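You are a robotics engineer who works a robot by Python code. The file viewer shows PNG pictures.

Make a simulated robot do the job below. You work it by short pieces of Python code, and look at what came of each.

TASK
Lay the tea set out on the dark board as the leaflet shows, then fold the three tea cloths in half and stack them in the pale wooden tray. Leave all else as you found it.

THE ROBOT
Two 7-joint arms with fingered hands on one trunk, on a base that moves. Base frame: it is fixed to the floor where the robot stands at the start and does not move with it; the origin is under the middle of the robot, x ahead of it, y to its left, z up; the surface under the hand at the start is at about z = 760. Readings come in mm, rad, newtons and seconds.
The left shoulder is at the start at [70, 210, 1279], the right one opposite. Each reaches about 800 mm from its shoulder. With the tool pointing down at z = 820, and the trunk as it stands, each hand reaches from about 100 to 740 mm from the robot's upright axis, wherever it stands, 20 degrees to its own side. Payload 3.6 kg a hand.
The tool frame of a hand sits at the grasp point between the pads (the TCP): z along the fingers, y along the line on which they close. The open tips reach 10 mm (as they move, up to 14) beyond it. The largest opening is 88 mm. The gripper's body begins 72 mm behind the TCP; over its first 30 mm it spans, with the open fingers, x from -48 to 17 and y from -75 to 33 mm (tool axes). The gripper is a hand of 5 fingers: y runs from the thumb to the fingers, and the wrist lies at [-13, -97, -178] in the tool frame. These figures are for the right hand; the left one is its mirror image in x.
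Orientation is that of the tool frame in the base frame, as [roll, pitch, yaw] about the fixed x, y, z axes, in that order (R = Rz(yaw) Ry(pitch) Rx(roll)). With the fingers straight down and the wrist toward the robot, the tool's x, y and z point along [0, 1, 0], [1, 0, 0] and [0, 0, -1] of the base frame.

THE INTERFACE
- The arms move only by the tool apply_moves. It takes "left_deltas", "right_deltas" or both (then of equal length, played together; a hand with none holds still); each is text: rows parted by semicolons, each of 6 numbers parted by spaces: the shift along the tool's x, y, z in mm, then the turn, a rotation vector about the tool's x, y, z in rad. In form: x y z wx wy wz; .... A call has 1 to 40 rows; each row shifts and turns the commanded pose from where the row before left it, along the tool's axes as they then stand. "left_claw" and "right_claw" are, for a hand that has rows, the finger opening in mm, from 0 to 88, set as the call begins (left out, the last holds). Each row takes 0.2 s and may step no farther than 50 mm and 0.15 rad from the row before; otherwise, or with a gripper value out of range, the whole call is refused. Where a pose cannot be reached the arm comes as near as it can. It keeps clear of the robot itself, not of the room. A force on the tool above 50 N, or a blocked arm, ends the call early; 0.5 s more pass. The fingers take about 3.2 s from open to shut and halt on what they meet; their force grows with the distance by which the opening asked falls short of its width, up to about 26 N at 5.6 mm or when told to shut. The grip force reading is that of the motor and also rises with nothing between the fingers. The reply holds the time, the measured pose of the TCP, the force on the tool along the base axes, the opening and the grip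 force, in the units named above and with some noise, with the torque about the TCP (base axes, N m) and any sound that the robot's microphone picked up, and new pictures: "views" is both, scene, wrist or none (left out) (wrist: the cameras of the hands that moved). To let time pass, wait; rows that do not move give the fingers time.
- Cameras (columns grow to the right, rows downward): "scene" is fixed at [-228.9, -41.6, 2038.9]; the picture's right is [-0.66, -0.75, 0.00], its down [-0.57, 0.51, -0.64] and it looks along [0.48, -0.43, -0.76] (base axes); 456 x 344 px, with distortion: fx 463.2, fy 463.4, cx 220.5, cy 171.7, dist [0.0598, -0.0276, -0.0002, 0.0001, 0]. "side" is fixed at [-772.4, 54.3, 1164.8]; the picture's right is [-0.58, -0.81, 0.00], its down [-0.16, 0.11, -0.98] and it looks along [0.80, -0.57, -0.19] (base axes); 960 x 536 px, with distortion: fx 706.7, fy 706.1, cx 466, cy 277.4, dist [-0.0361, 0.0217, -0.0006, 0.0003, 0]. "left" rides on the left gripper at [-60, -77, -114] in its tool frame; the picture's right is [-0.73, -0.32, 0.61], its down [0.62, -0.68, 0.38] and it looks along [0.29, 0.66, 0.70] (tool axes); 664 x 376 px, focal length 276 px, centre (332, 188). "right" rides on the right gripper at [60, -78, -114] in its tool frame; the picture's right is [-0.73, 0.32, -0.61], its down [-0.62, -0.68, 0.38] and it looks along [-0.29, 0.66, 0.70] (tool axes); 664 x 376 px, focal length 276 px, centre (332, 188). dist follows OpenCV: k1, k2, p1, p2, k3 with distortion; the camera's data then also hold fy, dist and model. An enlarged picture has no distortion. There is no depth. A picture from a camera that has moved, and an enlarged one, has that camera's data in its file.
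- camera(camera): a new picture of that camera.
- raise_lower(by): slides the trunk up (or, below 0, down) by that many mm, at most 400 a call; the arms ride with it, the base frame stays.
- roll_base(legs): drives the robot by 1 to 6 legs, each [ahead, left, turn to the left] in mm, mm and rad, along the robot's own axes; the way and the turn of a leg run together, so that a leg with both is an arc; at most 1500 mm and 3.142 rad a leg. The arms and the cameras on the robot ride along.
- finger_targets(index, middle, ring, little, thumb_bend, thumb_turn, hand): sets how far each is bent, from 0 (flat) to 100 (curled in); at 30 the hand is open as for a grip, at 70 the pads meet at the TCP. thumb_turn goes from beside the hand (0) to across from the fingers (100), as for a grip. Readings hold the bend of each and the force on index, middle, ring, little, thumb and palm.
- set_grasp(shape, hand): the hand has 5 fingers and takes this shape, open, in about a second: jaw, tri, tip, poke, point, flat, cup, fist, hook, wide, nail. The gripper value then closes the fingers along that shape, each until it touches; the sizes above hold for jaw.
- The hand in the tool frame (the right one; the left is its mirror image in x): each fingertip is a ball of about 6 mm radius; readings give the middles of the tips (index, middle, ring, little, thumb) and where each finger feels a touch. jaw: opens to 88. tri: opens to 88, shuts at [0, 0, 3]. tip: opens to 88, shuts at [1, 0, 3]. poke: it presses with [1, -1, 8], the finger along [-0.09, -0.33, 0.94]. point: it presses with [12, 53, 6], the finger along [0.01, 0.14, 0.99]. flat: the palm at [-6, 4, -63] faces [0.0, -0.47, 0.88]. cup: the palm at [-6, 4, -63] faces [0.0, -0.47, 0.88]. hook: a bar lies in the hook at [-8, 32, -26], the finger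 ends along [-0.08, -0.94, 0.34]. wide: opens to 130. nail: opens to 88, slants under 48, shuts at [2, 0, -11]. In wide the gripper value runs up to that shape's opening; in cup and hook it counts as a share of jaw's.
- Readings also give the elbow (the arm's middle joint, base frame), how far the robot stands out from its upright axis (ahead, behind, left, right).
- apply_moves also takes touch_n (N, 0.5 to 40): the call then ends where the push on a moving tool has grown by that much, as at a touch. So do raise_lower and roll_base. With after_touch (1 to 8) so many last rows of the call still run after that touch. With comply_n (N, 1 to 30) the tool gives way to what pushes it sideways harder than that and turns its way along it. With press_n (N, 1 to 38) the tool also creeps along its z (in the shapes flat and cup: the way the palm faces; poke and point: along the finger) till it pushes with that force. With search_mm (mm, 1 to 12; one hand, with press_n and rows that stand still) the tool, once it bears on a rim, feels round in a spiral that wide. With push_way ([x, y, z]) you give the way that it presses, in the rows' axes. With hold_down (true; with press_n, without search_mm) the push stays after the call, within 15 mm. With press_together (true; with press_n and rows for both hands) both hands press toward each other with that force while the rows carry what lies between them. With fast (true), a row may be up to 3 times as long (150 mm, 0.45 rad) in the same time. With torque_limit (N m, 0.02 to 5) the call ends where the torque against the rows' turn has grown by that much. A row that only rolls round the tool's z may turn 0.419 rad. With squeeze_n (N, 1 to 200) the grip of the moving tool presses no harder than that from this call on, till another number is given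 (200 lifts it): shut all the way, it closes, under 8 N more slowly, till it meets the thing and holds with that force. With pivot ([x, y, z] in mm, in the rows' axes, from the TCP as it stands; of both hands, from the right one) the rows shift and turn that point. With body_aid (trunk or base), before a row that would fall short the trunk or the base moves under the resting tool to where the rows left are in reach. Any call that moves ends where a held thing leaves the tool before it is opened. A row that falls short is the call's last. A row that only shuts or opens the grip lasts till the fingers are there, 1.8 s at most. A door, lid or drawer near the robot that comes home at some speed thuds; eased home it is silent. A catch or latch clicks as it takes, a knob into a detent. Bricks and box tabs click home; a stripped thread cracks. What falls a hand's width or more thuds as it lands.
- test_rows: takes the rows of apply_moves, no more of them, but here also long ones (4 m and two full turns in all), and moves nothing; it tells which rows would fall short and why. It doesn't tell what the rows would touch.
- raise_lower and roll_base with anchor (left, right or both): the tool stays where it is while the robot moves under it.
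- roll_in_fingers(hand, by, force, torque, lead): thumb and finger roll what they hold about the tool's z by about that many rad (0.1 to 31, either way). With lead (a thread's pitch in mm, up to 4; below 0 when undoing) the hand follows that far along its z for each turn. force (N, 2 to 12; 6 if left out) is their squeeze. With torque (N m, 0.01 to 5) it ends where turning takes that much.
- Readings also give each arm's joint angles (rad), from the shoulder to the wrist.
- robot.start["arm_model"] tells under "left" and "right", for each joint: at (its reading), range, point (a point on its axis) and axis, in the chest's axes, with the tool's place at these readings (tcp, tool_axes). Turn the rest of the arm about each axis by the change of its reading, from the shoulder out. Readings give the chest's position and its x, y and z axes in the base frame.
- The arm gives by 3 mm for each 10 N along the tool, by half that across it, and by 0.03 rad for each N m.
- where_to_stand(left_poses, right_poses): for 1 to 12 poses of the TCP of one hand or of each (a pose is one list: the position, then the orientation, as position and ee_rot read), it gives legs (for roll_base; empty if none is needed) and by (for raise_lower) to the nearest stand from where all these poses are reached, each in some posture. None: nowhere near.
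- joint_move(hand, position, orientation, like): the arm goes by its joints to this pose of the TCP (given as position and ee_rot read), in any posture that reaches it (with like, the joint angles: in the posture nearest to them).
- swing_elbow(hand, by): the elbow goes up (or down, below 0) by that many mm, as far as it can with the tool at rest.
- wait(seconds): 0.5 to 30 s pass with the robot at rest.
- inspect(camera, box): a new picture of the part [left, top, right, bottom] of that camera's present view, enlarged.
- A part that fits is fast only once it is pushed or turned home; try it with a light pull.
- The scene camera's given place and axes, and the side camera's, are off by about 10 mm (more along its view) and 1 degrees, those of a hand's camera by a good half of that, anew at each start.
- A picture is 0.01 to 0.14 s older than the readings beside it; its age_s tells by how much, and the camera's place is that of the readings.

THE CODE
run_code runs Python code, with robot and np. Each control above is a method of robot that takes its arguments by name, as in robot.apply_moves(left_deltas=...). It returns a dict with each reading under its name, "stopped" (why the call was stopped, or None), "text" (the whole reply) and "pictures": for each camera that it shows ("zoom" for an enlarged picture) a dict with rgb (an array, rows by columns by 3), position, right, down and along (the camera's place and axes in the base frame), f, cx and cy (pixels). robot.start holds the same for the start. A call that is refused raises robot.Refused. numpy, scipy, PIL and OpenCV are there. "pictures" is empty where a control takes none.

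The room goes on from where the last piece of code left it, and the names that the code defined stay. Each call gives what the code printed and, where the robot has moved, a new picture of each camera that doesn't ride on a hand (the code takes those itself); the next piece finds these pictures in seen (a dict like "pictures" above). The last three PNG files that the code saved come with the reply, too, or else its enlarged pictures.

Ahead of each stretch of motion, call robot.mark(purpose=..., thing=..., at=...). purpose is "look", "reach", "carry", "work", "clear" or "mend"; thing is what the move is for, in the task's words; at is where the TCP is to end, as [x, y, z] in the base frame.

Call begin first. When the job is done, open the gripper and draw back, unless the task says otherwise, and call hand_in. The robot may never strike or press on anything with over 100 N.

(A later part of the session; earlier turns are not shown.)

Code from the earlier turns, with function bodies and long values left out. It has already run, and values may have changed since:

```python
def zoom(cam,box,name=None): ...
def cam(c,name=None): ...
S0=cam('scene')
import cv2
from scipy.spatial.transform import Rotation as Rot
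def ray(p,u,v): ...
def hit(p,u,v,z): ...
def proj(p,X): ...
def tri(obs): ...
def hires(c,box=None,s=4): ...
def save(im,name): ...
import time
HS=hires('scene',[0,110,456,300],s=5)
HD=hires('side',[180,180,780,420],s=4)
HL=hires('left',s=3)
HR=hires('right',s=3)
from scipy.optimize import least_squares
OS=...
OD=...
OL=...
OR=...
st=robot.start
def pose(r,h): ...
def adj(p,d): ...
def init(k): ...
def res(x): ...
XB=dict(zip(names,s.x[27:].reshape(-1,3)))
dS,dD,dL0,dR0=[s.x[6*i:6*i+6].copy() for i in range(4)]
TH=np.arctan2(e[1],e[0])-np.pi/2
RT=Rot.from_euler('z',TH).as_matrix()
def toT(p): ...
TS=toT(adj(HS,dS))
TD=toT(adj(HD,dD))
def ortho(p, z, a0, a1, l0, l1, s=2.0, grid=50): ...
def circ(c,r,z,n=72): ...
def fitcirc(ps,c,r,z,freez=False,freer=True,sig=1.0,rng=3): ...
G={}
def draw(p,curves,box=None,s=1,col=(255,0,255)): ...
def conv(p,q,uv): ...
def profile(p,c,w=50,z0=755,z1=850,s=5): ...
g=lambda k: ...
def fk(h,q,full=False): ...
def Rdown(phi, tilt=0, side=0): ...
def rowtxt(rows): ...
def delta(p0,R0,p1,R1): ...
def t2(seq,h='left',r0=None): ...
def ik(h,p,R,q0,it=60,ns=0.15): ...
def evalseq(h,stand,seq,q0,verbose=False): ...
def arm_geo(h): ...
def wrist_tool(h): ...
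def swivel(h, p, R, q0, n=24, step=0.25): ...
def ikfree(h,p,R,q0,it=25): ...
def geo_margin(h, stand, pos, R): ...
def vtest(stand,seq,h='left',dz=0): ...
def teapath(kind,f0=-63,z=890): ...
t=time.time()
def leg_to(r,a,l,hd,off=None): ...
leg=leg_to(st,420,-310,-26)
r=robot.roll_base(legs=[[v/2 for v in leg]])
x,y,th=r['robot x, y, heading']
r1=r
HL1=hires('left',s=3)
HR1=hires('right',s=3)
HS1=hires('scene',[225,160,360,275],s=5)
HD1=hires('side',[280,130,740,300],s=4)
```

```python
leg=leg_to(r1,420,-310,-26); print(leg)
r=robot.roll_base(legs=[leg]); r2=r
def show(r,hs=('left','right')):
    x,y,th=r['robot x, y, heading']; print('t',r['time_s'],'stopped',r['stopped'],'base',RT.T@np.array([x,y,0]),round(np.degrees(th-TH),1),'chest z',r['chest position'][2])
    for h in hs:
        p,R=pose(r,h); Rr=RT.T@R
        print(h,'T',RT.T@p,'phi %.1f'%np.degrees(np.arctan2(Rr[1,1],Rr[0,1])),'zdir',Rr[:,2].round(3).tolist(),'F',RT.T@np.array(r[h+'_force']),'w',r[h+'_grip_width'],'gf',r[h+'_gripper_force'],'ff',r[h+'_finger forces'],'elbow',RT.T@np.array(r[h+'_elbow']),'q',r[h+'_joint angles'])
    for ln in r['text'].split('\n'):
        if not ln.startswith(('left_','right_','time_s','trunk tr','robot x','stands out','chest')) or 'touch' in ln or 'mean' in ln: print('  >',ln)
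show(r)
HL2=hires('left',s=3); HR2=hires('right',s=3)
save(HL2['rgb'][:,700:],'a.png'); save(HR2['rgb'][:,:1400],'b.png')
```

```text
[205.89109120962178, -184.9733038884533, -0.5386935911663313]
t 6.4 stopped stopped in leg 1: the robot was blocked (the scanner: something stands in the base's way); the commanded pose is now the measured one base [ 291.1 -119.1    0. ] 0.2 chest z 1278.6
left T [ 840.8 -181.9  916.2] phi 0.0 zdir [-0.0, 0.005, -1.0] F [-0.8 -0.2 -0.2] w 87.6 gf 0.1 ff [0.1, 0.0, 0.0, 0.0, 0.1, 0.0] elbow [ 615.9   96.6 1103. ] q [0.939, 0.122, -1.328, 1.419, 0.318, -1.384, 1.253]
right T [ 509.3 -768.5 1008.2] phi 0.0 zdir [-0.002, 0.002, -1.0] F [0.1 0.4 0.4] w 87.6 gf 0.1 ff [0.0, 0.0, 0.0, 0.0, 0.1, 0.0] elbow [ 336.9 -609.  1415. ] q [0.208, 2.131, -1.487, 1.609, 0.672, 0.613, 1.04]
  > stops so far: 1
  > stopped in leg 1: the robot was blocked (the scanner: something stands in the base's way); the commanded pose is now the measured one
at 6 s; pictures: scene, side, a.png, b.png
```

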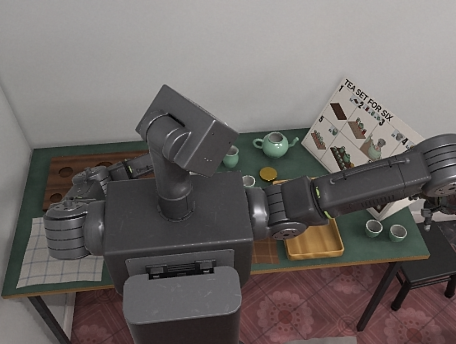

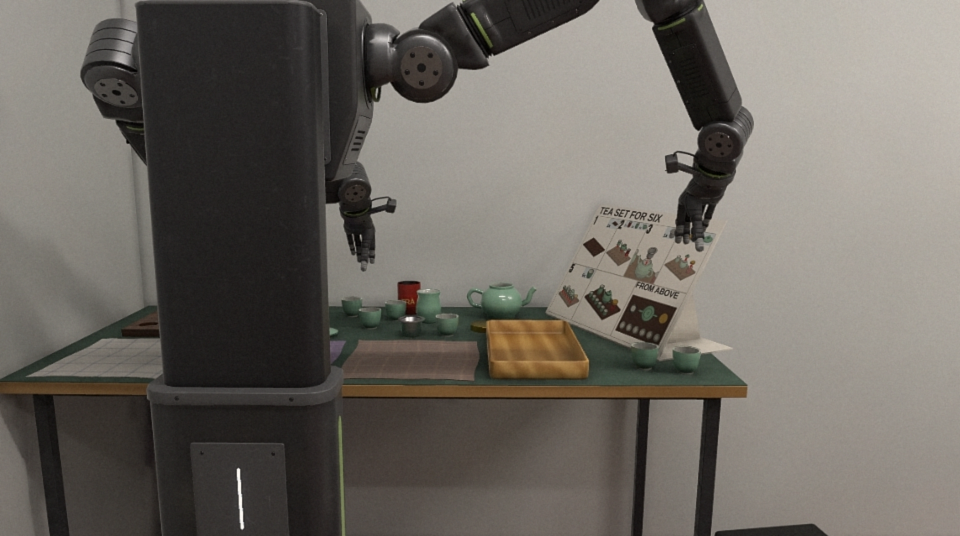

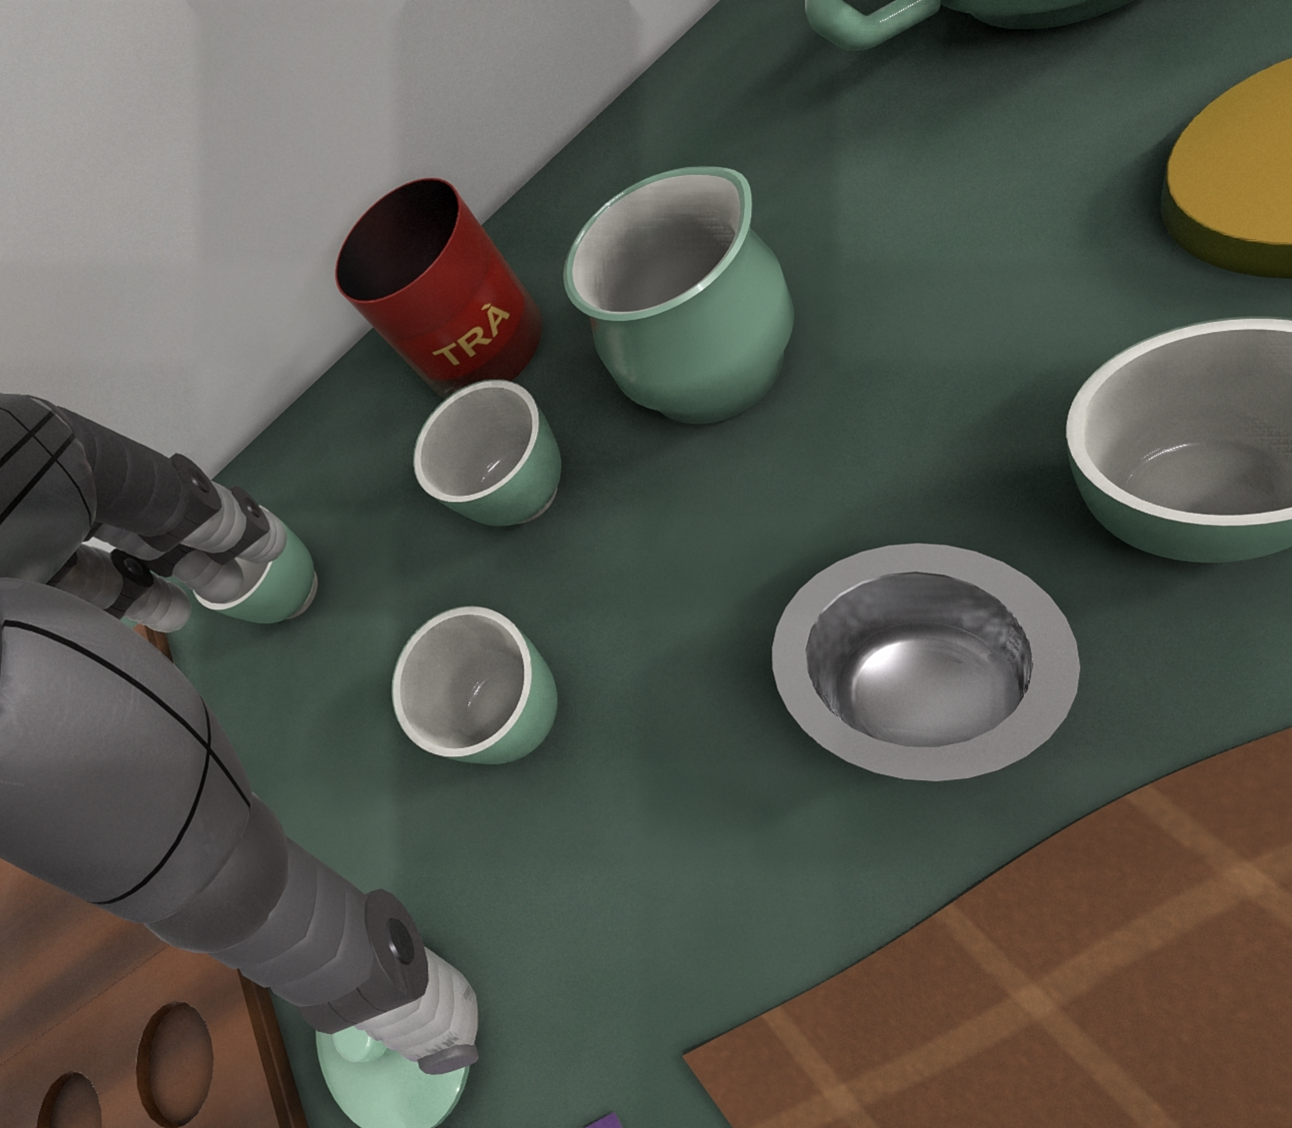

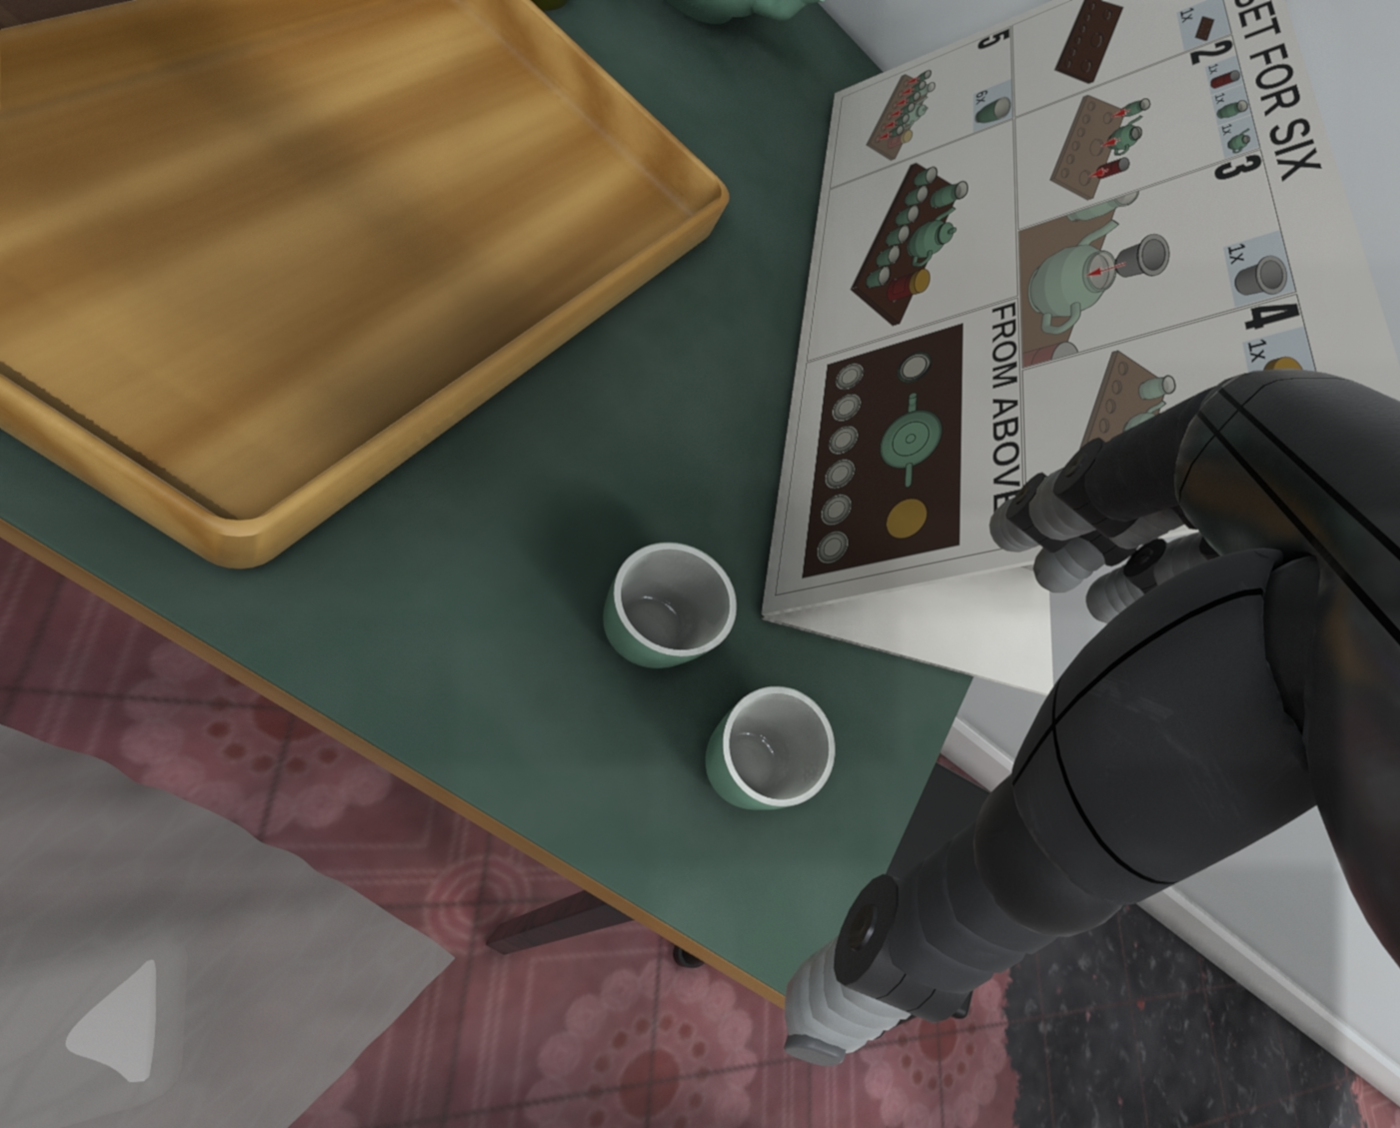

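```python
S2=cam('scene')
ims=[ortho(toT(adj(p_,d_)),0,0,1000,-1100,500,.42,grid=100) for p_,d_ in ((S0,dS),(S2,dS),(HL,dL0),(HR,dR0),(HR1,np.zeros(6)),(HR2,np.zeros(6)))]
save(np.vstack([np.hstack(ims[0:2]),np.hstack(ims[2:4]),np.hstack(ims[4:6])]),'a.png')
z=hires('side',[100,380,760,536],s=2); save(np.clip(z['rgb']*1.8,0,255).astype(np.uint8),'b.png')
z=hires('scene',[0,260,456,344],s=3); save(np.clip(z['rgb']*1.3,0,255).astype(np.uint8),'c.png')
print(r2['text'])
```

```text
time_s: 6.4
left_position: [575.5, -639.4, 916.2]
left_ee_rot: [3.142, -0.005, 0.946]
left_force: [-0.8, 0.3, -0.2]
left_torque: [-0.03, -0.11, 0.02]
left_grip_width: 87.6
left_gripper_force: 0.1
left_shape: jaw
left_bend: [30.0, 30.0, 30.0, 30.0, 30.0, 97.0]
left_finger forces: [0.1, 0.0, 0.0, 0.0, 0.1, 0.0]
left_fingertips: [[-5.3, 49.5, 1.5], [9.2, 50.1, 2.7], [22.9, 50.0, 0.0], [36.3, 48.3, -16.9], [0.3, -50.3, 0.8]]
left_joint angles: [0.939, 0.122, -1.328, 1.419, 0.318, -1.384, 1.253]
left_elbow: [556.0, -282.0, 1103.0]
right_position: [-36.5, -921.2, 1008.2]
right_ee_rot: [-3.14, -0.002, 0.946]
right_force: [0.3, 0.3, 0.4]
right_torque: [-0.02, 0.05, -0.04]
right_grip_width: 87.6
right_gripper_force: 0.1
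right_shape: jaw
right_bend: [30.0, 30.0, 30.0, 30.0, 30.0, 97.0]
right_finger forces: [0.0, 0.0, 0.0, 0.0, 0.1, 0.0]
right_fingertips: [[4.7, 48.9, 2.1], [-9.3, 50.3, 2.8], [-22.7, 49.2, -0.5], [-36.0, 47.6, -15.7], [0.2, -49.8, 1.1]]
right_joint angles: [0.208, 2.131, -1.487, 1.609, 0.672, 0.613, 1.04]
right_elbow: [-83.0, -691.0, 1415.0]
trunk travel left (down, up): [-814.0, 126.0]
robot x, y, heading: [166.4, -266.9, -0.621]
stands out: [610.0, 270.0, 280.0, 710.0]
chest position: [166.1, -275.3, 1278.6]
chest axes: [[0.8112, -0.5847, -0.0018], [0.5847, 0.8112, 0.0021], [0.0002, -0.0028, 1.0]]
stops so far: 1
stopped in leg 1: the robot was blocked (the scanner: something stands in the base's way); the commanded pose is now the measured one
at 6 s; pictures: a.png, b.png, c.png
```

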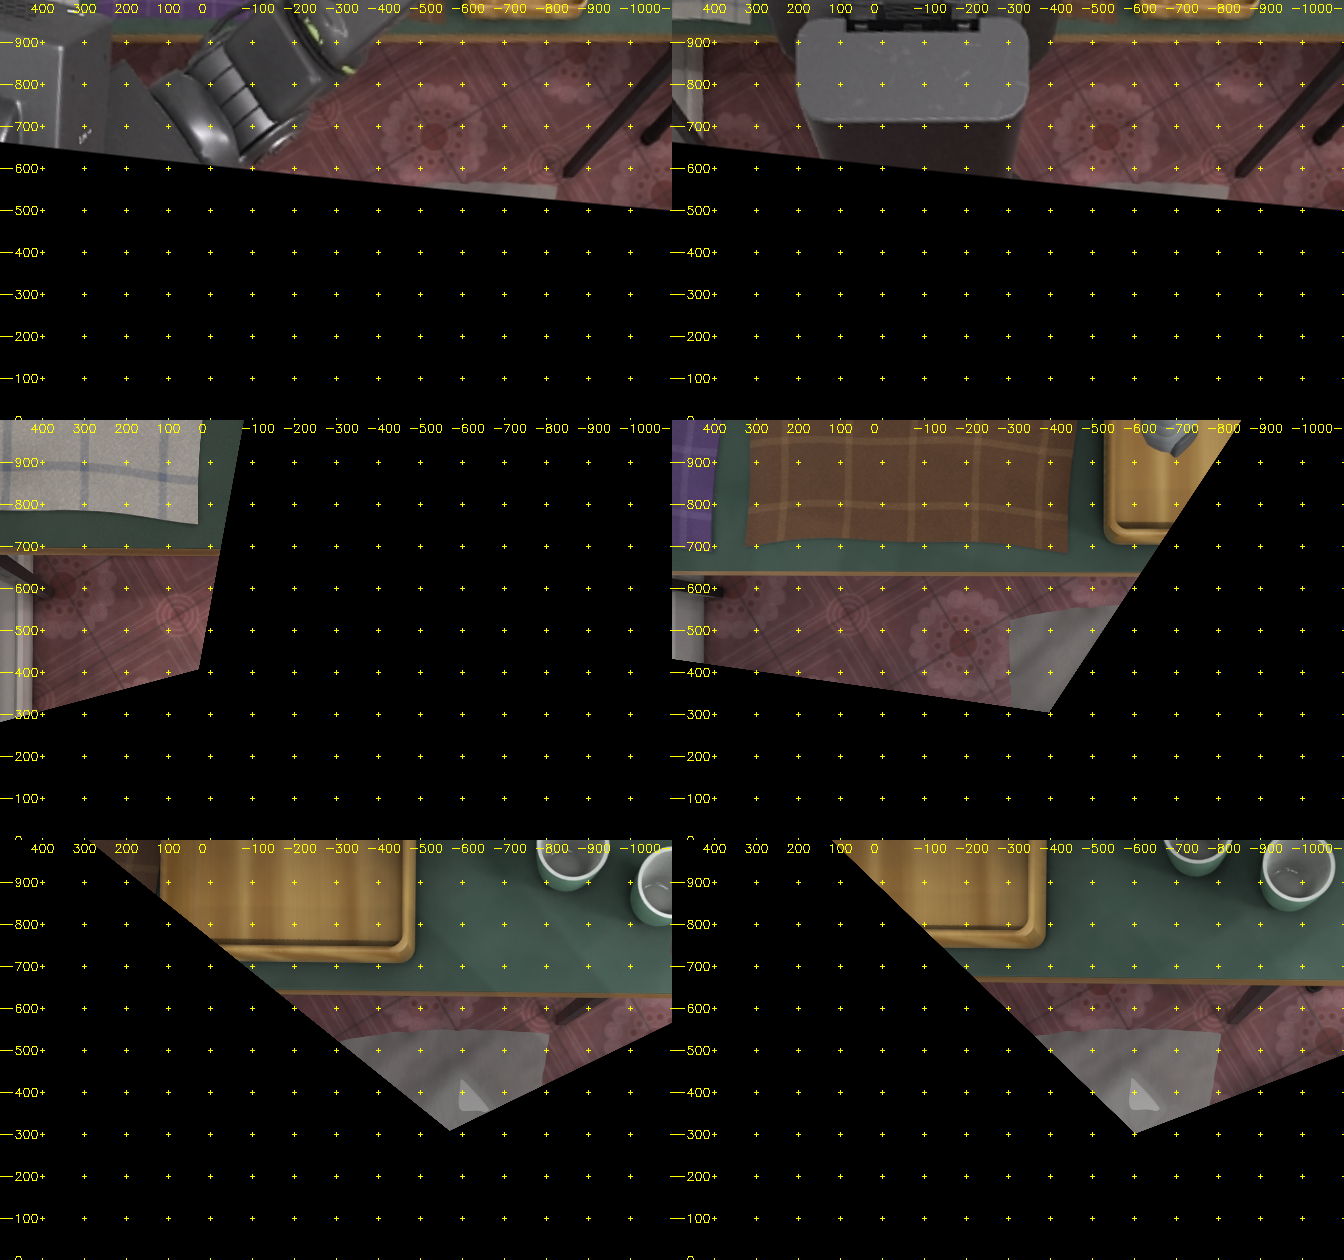

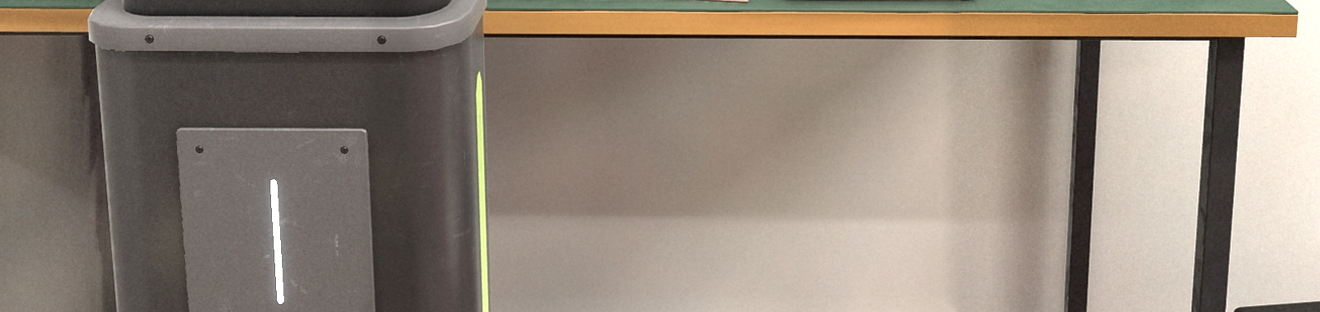

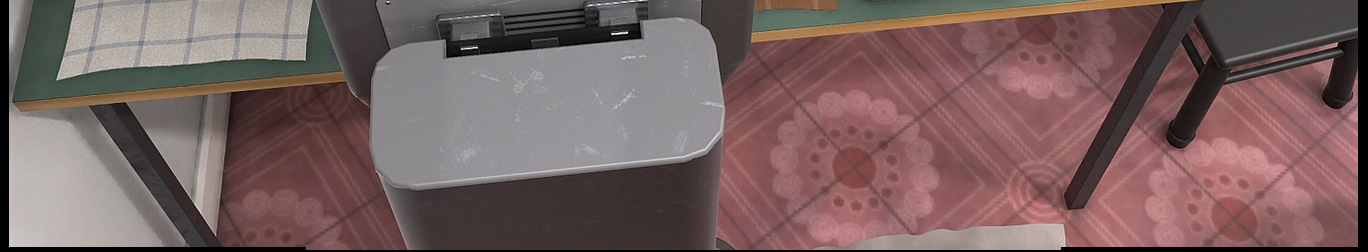

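```python
def poses_left(f0,fp=45):
    return [((1000,-478,792),f0),((1000,-478,880),f0),((967,151,800),f0+180),((967,151,860),f0+180),((967,286,825),fp),((960,-307,815),fp-90),((1049,-254,820),-15),((967,17,830),-15),((852,305,800),30),((887,-436,768),-30)]
for h,f0 in (('left',-63),('left',-75),('left',-90),('right',-117),('right',-90),('right',-60),('right',-32)):
    out=[]
    for a in (285,):
      for l in range(-440,141,20):
        for hd in range(-70,71,10):
          for zc in (1040,1080,1120,1160,1200,1240):
            s_=(a,l,hd,zc); ps=poses_left(f0) if h=='left' else poses_left(f0)[:4]
            mm=[geo_margin(h,s_,p_,Rdown(f)) for p_,f in ps]
            out.append((round(float(min(m[0] for m in mm)),2),s_,int(max(m[1] for m in mm))))
    out.sort(reverse=True); print(h,f0,out[:6])
```

```text
left -63 [(0.23, (285, -140, -70, 1200), 573), (0.23, (285, -160, -70, 1200), 578), (0.22, (285, -120, -70, 1200), 582), (0.21, (285, -180, -60, 1200), 576), (0.21, (285, -200, -60, 1200), 583), (0.2, (285, -140, -70, 1160), 558)]
left -75 [(0.38, (285, -180, -70, 1200), 584), (0.37, (285, -160, -70, 1200), 578), (0.37, (285, -200, -60, 1200), 582), (0.35, (285, -180, -70, 1160), 572), (0.34, (285, -140, -70, 1160), 572), (0.34, (285, -160, -70, 1160), 564)]
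left -90 [(0.53, (285, -180, -70, 1160), 578), (0.53, (285, -220, -60, 1160), 582), (0.51, (285, -200, -70, 1120), 577), (0.51, (285, -240, -60, 1120), 581), (0.5, (285, -180, -70, 1120), 566), (0.5, (285, -220, -60, 1120), 570)]
right -117 [(0.08, (285, -220, 70, 1160), 584), (0.08, (285, -240, 70, 1160), 579), (0.07, (285, -260, 70, 1160), 575), (0.06, (285, -200, 60, 1160), 584), (0.06, (285, -220, 60, 1160), 579), (0.06, (285, -280, 70, 1160), 582)]
right -90 [(0.49, (285, -160, 70, 1200), 577), (0.48, (285, -120, 60, 1200), 582), (0.48, (285, -180, 70, 1200), 578), (0.47, (285, -140, 60, 1200), 581), (0.46, (285, -120, 70, 1160), 578), (0.46, (285, -140, 70, 1160), 570)]
right -60 [(0.26, (285, -60, 70, 1160), 581), (0.25, (285, -80, 70, 1160), 577), (0.24, (285, -40, 70, 1120), 582), (0.24, (285, -60, 70, 1120), 570), (0.24, (285, -80, 70, 1120), 565), (0.23, (285, -40, 60, 1160), 580)]
right -32 [(-0.03, (285, 40, 50, 1040), 591), (-0.03, (285, -80, 70, 1040), 590), (-0.04, (285, -20, 60, 1080), 593), (-0.04, (285, -40, 60, 1040), 593), (-0.05, (285, -80, 70, 1080), 595), (-0.06, (285, 40, 50, 1080), 597)]
at 6 s; pictures: none, as the robot has not moved
```

```python
def crop(p,box,s=3,gain=1.3):
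    im=p['rgb'][box[1]:box[3],box[0]:box[2]]; im=cv2.resize(np.clip(im*gain,0,255).astype(np.uint8),None,fx=s,fy=s,interpolation=cv2.INTER_CUBIC)
    for x in range((box[0]+19)//20*20,box[2],20):
        for y in range((box[1]+19)//20*20,box[3],20):
            cv2.drawMarker(im,(int((x-box[0]+.5)*s),int((y-box[1]+.5)*s)),(255,255,0),cv2.MARKER_CROSS,5,1)
        cv2.putText(im,str(x),(int((x-box[0])*s)-12,10),0,.35,(255,0,0),1)
    for y in range((box[1]+19)//20*20,box[3],20): cv2.putText(im,str(y),(0,int((y-box[1])*s)+4),0,.35,(255,0,0),1)
    return im
save(np.hstack([crop(HL1,[820,480,1000,660],4),crop(HL2,[1040,920,1220,1100],4)]),'a.png')
save(np.hstack([crop(HR,[970,470,1150,650],4),crop(HR2,[760,910,940,1090],4)]),'b.png')
save(crop(HD1,[0,380,340,600],4,1.8),'c.png')
```

```text
at 6 s; pictures: a.png, b.png, c.png
```

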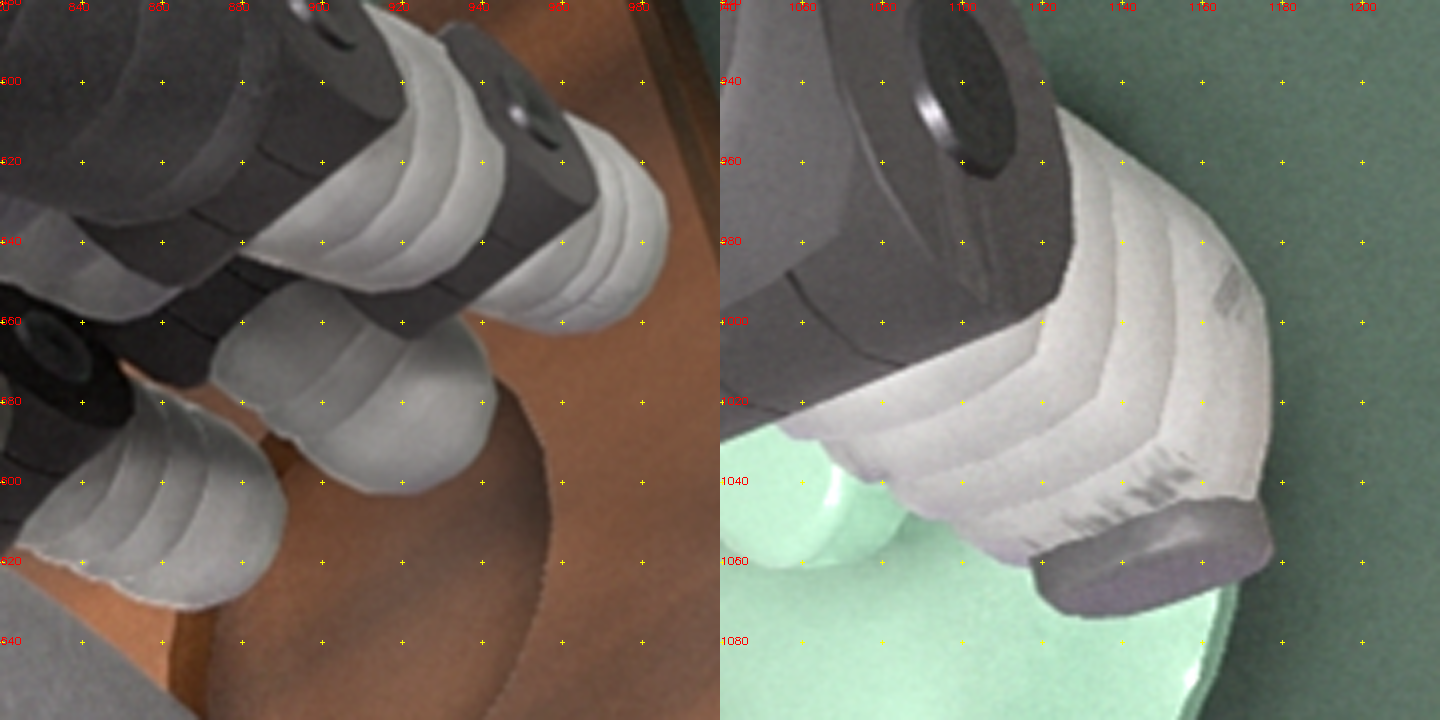

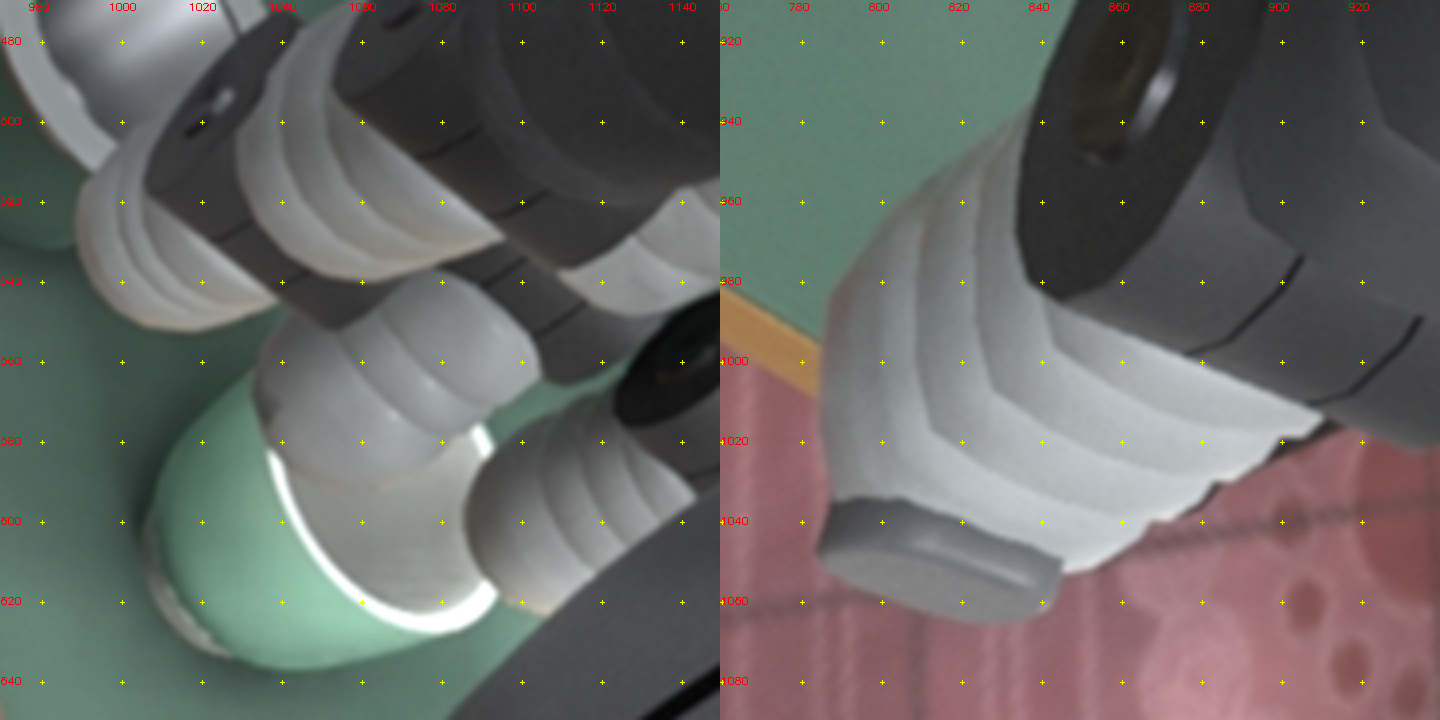

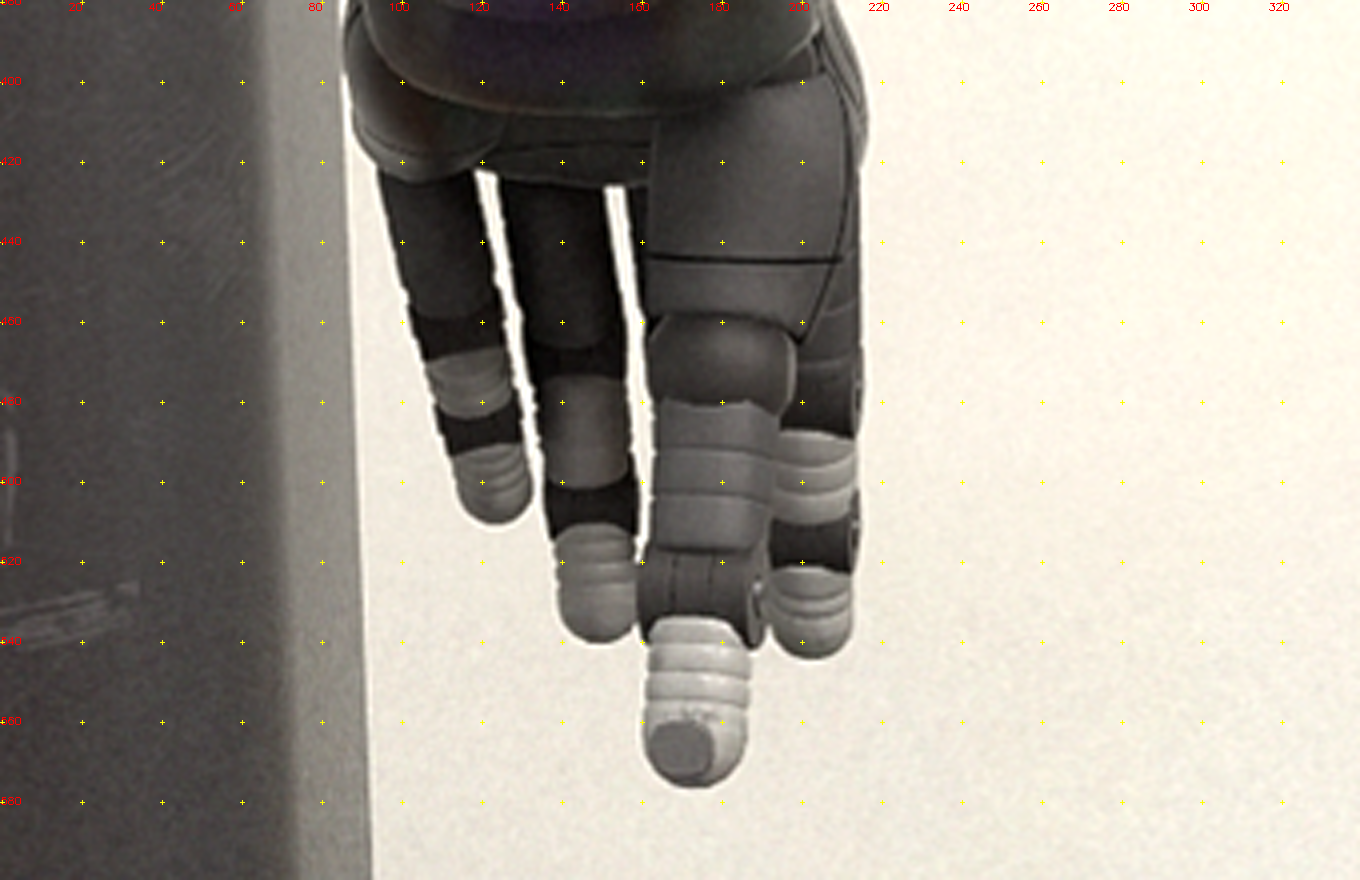

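```python
HD2=hires('side',[330,130,760,300],s=4)
M={k:np.array(v[0]) for k,v in G.items()}
for k in ('c1','c2','c3','c4','c5','c6'): M[k][2:]=(24.8,802.6)
def mount(p,r,h,d):
    P,R=pose(r,h); return adj(p,np.r_[R@d[:3],R@d[3:]])
def shift(q,off):
    # q in T frame by odometry; off=(da,dl,dth,pivot a,pivot l)
    R=Rot.from_euler('z',off[2]).as_matrix(); c=np.array([off[3],off[4],0]); o=dict(q)
    o['position']=R@(q['position']-c)+c+[off[0],off[1],0]
    for k in('right','down','along'): o[k]=R@q[k]
    return o
def baseT(r):
    x,y,th=r['robot x, y, heading']; return (RT.T@np.array([x,y,0]))[:2]
_,RL=pose(st,'left'); _,RR=pose(st,'right')
mL=np.r_[RL.T@dL0[:3],RL.T@dL0[3:]]; mR=np.r_[RR.T@dR0[:3],RR.T@dR0[3:]]
views={'L1':(HL1,r1,'left',['c1','c2','c3','str','lid','H3']),'L2':(HL2,r2,'left',['c2','c3','c4','str','caddy','H5']),'R1':(HR1,r1,'right',['c5','c6','gold']),'R2':(HR2,r2,'right',['c5','c6']),'R0':(HR,st,'right',['c1','c2','c3','lid','H5','H4','Hc']),'L0':(HL,st,'left',['H0'])}
CO={}; ims=[]
for n,(p,r_,h,ks) in views.items():
    q=toT(mount(p,r_,h,mL if h=='left' else mR)); CO[n]={}; cs=[]
    for k in ks:
        x,sc=fitcirc([q],M[k][:2],M[k][2],M[k][3],freer=False,rng=8 if n[1]!='0' else 3,sig=1.5)
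        CO[n][k]=proj(q,[x[0],x[1],x[3]])[0]; cs.append(circ(x[:2],x[2],x[3],24)); print(n,k,x[:2]-M[k][:2],sc)
    ims.append(draw(q,cs,[700,0,1992,1128] if h=='left' else [0,0,1292,1128],.55))
save(np.vstack([np.hstack(ims[:2]),np.hstack(ims[2:4])]),'a.png')
save(np.hstack([crop(HD2,[40,440,200,580],4,1.5),crop(HD2,[1370,360,1530,500],4,1.5)]),'b.png'); save(crop(HD1,[1420,360,1600,500],4,1.5),'c.png')
```

```text
L1 c1 [-1.7 -2.5] 9.28
L1 c2 [-3.2 -2.1] 9.84
L1 c3 [-2.8 -1.3] 10.01
L1 str [-3.5 -1. ] 5.68
L1 lid [-1.8 -1. ] 9.16
L1 H3 [-0.1 -3.1] 5.55
L2 c2 [-3.4 -1.6] 9.88
L2 c3 [-2.7 -1. ] 9.65
L2 c4 [-3.9 -0.5] 6.34
L2 str [-3.4 -0.3] 8.39
L2 caddy [-3.2 -2.2] 8.16
L2 H5 [-0.7 -2.1] 5.42
R1 c5 [-3.9 -1.2] 9.91
R1 c6 [-3.5 -1.3] 7.63
R1 gold [-2.3 -3.5] 5.24
R2 c5 [-4.1 -1.5] 9.2
R2 c6 [-3.8 -1.7] 9.55
R0 c1 [ 0.9 -0.8] 6.91
R0 c2 [ 0.1 -0.3] 7.77
R0 c3 [ 0.2 -0.4] 8.06
R0 lid [ 0.2 -0.9] 6.85
R0 H5 [ 0.8 -0.7] 4.58
R0 H4 [ 0.8 -1.2] 4.52
R0 Hc [ 0.8 -1.1] 4.1
L0 H0 [ 1.3 -0.7] 4.85
at 6 s; pictures: a.png, b.png, c.png
```

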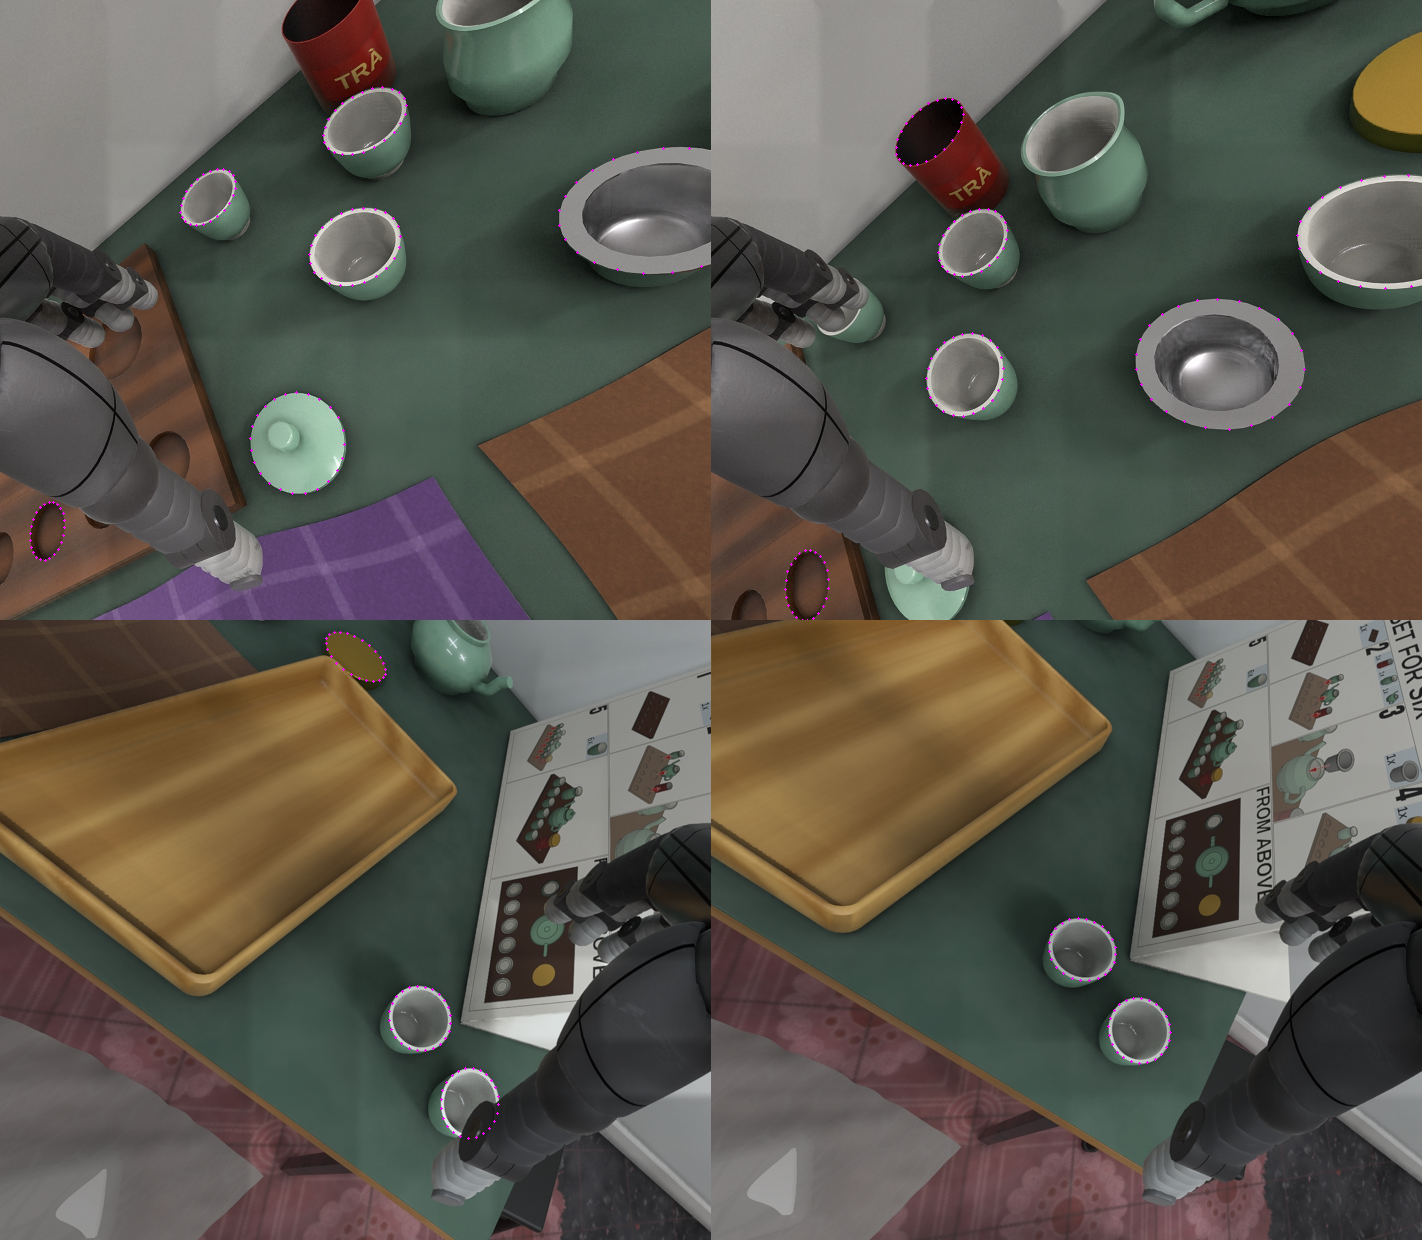

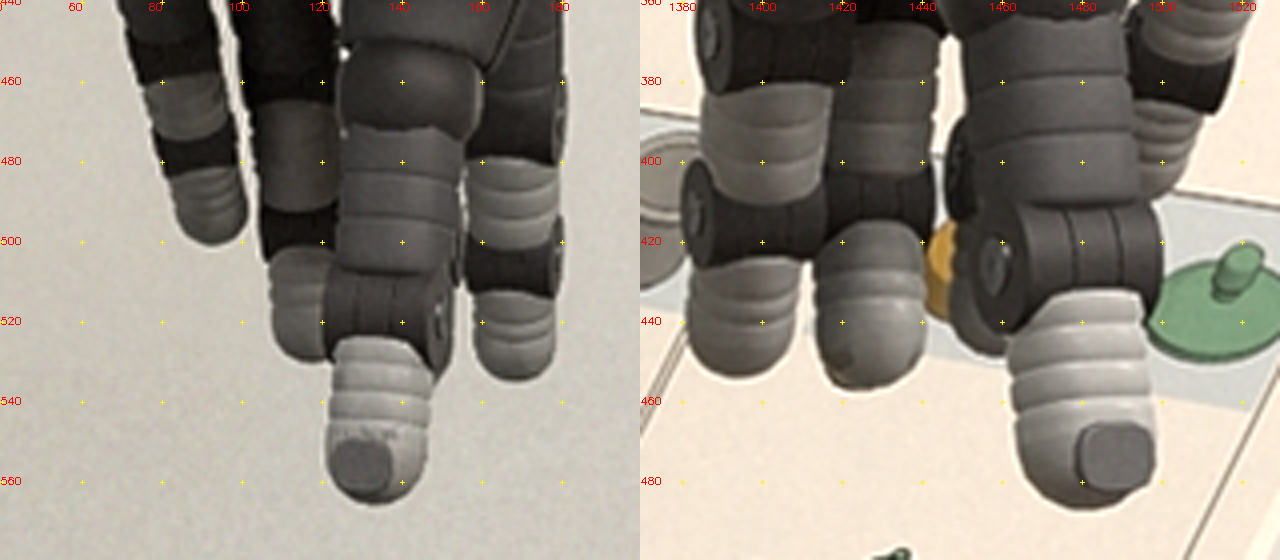

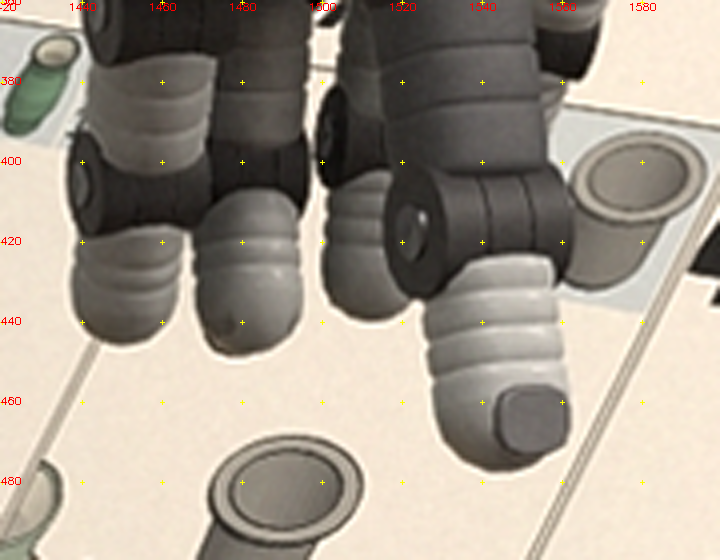

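```python
def meta(p): return {k:v for k,v in p.items() if k!='rgb'}
OBS=[]  # dict(cam,p,r,stand,obs{name:(u,v,sigma)})
def addview(c,p,r,stand,ob,sig=1.5): OBS.append(dict(cam=c,p=meta(p),r=r,stand=stand,obs={k:(v[0],v[1],v[2] if len(v)>2 else sig) for k,v in ob.items()}))
oS={k:v for k,v in OS.items() if k not in G}; oD={k:v for k,v in OD.items() if k not in G and k[0]!='R'}
for k in G:
    x=M[k]
    f_=fitcirc([TS],x[:2],x[2],x[3],freer=False,rng=1)[0]; oS[k]=(*proj(TS,[f_[0],f_[1],f_[3]])[0],.8 if k!='gold' else 2)
    if k in OD or k=='lid':
        f_=G[k][0]; oD[k]=(*proj(TD,[f_[0],f_[1],f_[3]])[0],1.2)
addview('scene',HS,st,0,oS); addview('side',HD,st,0,{**oD,'#right4':(1218,250,2.5),'#right0':(1072,230,2.5)})
addview('side',HD1,r1,1,{'#left0':(202,533),'#left2':(149,529),'#left3':(123,501),'#left4':(173,564),'#right0':(1450,433),'#right1':(1481,435),'#right2':(1513,427),'#right4':(1545,461)},2)
addview('side',HD2,r2,2,{'#left0':(168,524.5),'#left3':(92,492),'#left4':(134,553),'#right0':(1395,441),'#right1':(1426,443.5),'#right4':(1481,470)},2)
addview('left',HL,st,0,{**OL,**CO['L0'],'#left0':(960,536,2),'#left1':(916,576,2),'#left2':(865,605,2),'#left4':(1130,1018,6)})
addview('right',HR,st,0,{**{k:v for k,v in OR.items() if k not in G},**CO['R0'],'#right0':(1015,526,2),'#right1':(1059,565,2),'#right2':(1112,598,2),'#right4':(832,1006,6)})
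addview('left',HL1,r1,1,{**CO['L1'],'pBR':(1488,867,2.5),'bBL':(1569,808,2.5),'BdBR':(964,442,2.5)})
addview('left',HL2,r2,2,{**CO['L2'],'bBL':(1382,1055,2.5),'pBR':(1313,1112,2.5)})
addview('right',HR1,r1,1,{**CO['R1'],'lfBL':(929,202,2.5)}); addview('right',HR2,r2,2,{**CO['R2'],'lfBL':(835,93,2.5)})
PT={k:RT.T@v for k,v in XB.items()}; PT.update({k:v[[0,1,3]] for k,v in M.items()})
CAL=dict(scene=dS.copy(),side=dD.copy(),left=mL.copy(),right=mR.copy()); OFF={0:np.zeros(3),1:np.zeros(3),2:np.zeros(3)}; PIV={0:baseT(st),1:baseT(r1),2:baseT(r2)}
ZS=np.array([759.5,776.9,802.6])
def camT(c,p,r,stand,cal=None,off=None):
    cal=cal or CAL; off=off or OFF
    if c in('scene','side'): return toT(adj(p,cal[c]))
    return shift(toT(mount(p,r,c,cal[c])),[*off[stand],*PIV[stand]])
def b2T(P,stand,off=None):
    o=(off or OFF)[stand]; c=np.r_[PIV[stand],0]; R=Rot.from_euler('z',o[2]).as_matrix()
    return (np.array(P,float)@RT-c)@R.T+c+[o[0],o[1],0]
def T2b(P,stand):
    o=OFF[stand]; c=np.r_[PIV[stand],0]; R=Rot.from_euler('z',o[2]).as_matrix()
    return ((np.array(P,float)-c-[o[0],o[1],0])@R+c)@RT.T
def BA(verbose=True):
    global ZS
    nm=sorted({k for o in OBS for k in o['obs'] if k[0]!='#'}); ss=[s for s in sorted(OFF) if s]; cn=['scene','side','left','right']; nv=len(OBS)
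    def un(x):
        cal={c:x[6*i:6*i+6] for i,c in enumerate(cn)}; off={0:np.zeros(3)}; i=24
        for s in ss: off[s]=x[i:i+3]; i+=3
        return cal,off,x[i:i+3],x[i+3:i+3+6*nv].reshape(nv,6),dict(zip(nm,x[i+3+6*nv:].reshape(-1,3)))
    tipc=[{k:(lambda P,R:P+R@np.array(o['r'][k[1:-1]+'_fingertips'][int(k[-1])]))(*pose(o['r'],k[1:-1])) for k in o['obs'] if k[0]=='#'} for o in OBS]
    def res(x,det=False):
        cal,off,zs,pv,X=un(x); r=[]
        for o,d,tc in zip(OBS,pv,tipc):
            q=camT(o['cam'],o['p'],o['r'],o['stand'],cal,off); ks=list(o['obs']); ob=np.array([o['obs'][k] for k in ks])
            P=np.array([X[k] if k[0]!='#' else b2T(tc[k],o['stand'],off) for k in ks])
            if o['cam'] in('left','right'):
                w=np.array([k[0]!='#' for k in ks])[:,None]; P=P+w*(d[:3]+np.cross(d[3:],P-q['position']))
            e=(proj(q,P)-ob[:,:2]); r.append((e/ob[:,2:]).ravel()); r.append(d/[.5,.5,.5,.0015,.0015,.0015])
            if det: print(o['cam'],o['stand'],'rms px %.1f'%np.sqrt((e**2).mean()),'worst',ks[np.abs(e).max(1).argmax()],round(np.abs(e).max(),1),d[:3])
        for c,(sp,sr) in zip(cn,[(8,.012),(8,.012),(4,.008),(4,.008)]): r.append(cal[c]/([sp]*3+[sr]*3))
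        for s in ss: r.append(off[s]/[15,15,.02])
        t=[(zs[0]-760)/5]
        for k in nm:
            z=X[k][2]
            if k[0] in 'wpb' and (k[1].isupper() or k[1].isdigit()): t.append((z-zs[0]-2)/1.)
            if k[0]=='t': t.append((z-zs[0])/.5)
            if k[:2]=='Bd' or k[0]=='H': t.append((z-zs[1])/.2)
            if k[0]=='c' and k[1].isdigit(): t.append((z-zs[2])/.2)
            t+=list((X[k]-PT[k])/30)
        return np.concatenate(r+[t])
    x0=np.concatenate([CAL[c] for c in cn]+[OFF[s] for s in ss]+[ZS,np.zeros(6*nv)]+[PT[k] for k in nm])
    sc=np.r_[[1,1,1,.001,.001,.001]*4,[1,1,.001]*len(ss),1,1,1,[1,1,1,.001,.001,.001]*nv,np.ones(3*len(nm))]
    s=least_squares(res,x0,loss='soft_l1',x_scale=sc,max_nfev=12)
    cal,off,ZS,pv,X=un(s.x); CAL.update(cal); OFF.update(off); PT.update(X)
    if verbose:
        res(s.x,True); print('Z',ZS)
        for c in cn: print(c,CAL[c][:3],np.degrees(CAL[c][3:]).round(2).tolist())
        for k in ss: print('stand',k,OFF[k][:2],round(np.degrees(OFF[k][2]),2))
t=time.time(); BA(); print(time.time()-t)
for k in M: print(k,PT[k],PT[k]-M[k][[0,1,3]])
```

```text
scene 0 rms px 0.5 worst knob 1.8 [-0. -0.  0.]
side 0 rms px 0.6 worst #right4 1.9 [ 0.  0. -0.]
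side 1 rms px 1.6 worst #left4 3.6 [ 0. -0. -0.]
side 2 rms px 1.8 worst #left4 4.1 [ 0. -0. -0.]
left 0 rms px 2.0 worst #left4 11.4 [0.3 0.5 0.6]
right 0 rms px 1.3 worst #right4 5.7 [-0.1 -0.1 -0.1]
left 1 rms px 0.9 worst BdBR 2.4 [0.3 0.1 0.4]
left 2 rms px 0.9 worst str 2.3 [0.4 0.4 0.3]
right 1 rms px 0.5 worst lfBL 0.9 [-0.2 -0.2 -0.1]
right 2 rms px 0.5 worst c6 0.8 [-0.3 -0.3 -0.1]
Z [759.6 776.9 802.9]
scene [2.5 7.3 9.6] [0.05, -0.27, -0.23]
side [10.9 -0.5  0.9] [-0.38, -0.29, 0.0]
left [ 0.2 -2.8 -6.8] [0.17, -0.15, 0.04]
right [-3.3  0.  -2.2] [-0.34, -0.76, -0.22]
stand 1 [ 1.6 -0.2] 0.12
stand 2 [ 1.9 -0. ] 0.11
5.552640199661255
Hp [966.9 285.6 776.9] [0.3 0.  0. ]
Ht [967.  151.5 776.9] [ 0.2 -0.   0. ]
Hc [967.2  17.1 776.9] [ 0.3 -0.1  0. ]
H0 [852.8 305.5 777. ] [ 0.5 -0.1  0.1]
H1 [852.7 244.1 776.9] [0.2 0.1 0. ]
H2 [852.8 182.5 776.9] [0.2 0.1 0. ]
H3 [853.3 120.6 776.9] [ 0.8 -0.1  0. ]
H4 [853.   59.  776.9] [ 0.3 -0.1  0. ]
H5 [853.5  -2.8 776.9] [ 0.8 -0.1  0. ]
c1 [1009.9 -118.9  802.9] [ 0.6 -0.   0.3]
c2 [ 971.1 -228.7  802.9] [-0.4 -0.1  0.3]
c3 [ 896.4 -178.8  802.9] [-0.1  0.3  0.3]
c4 [ 836.7 -353.6  802.9] [-0.7 -0.1  0.3]
c5 [ 610.4 -726.6  802.9] [-1.  -0.2  0.3]
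c6 [ 585.1 -796.2  802.9] [-0.5 -0.5  0.3]
caddy [1048.8 -253.8  835.1] [-0.1 -0.2  0.4]
pitch [ 959.4 -306.9  831.8] [-0.1 -0.   0.3]
pot [1000.  -477.8  840.8] [-0.2 -0.2  0.3]
str [ 831.  -277.7  798.1] [-0.9 -0.1  0.6]
gold [ 887.7 -436.5  772.6] [ 0.4 -0.8 -0.3]
lid [826.6 -89.2 770.4] [0.2 0.4 0.2]
at 6 s; pictures: none, as the robot has not moved
```

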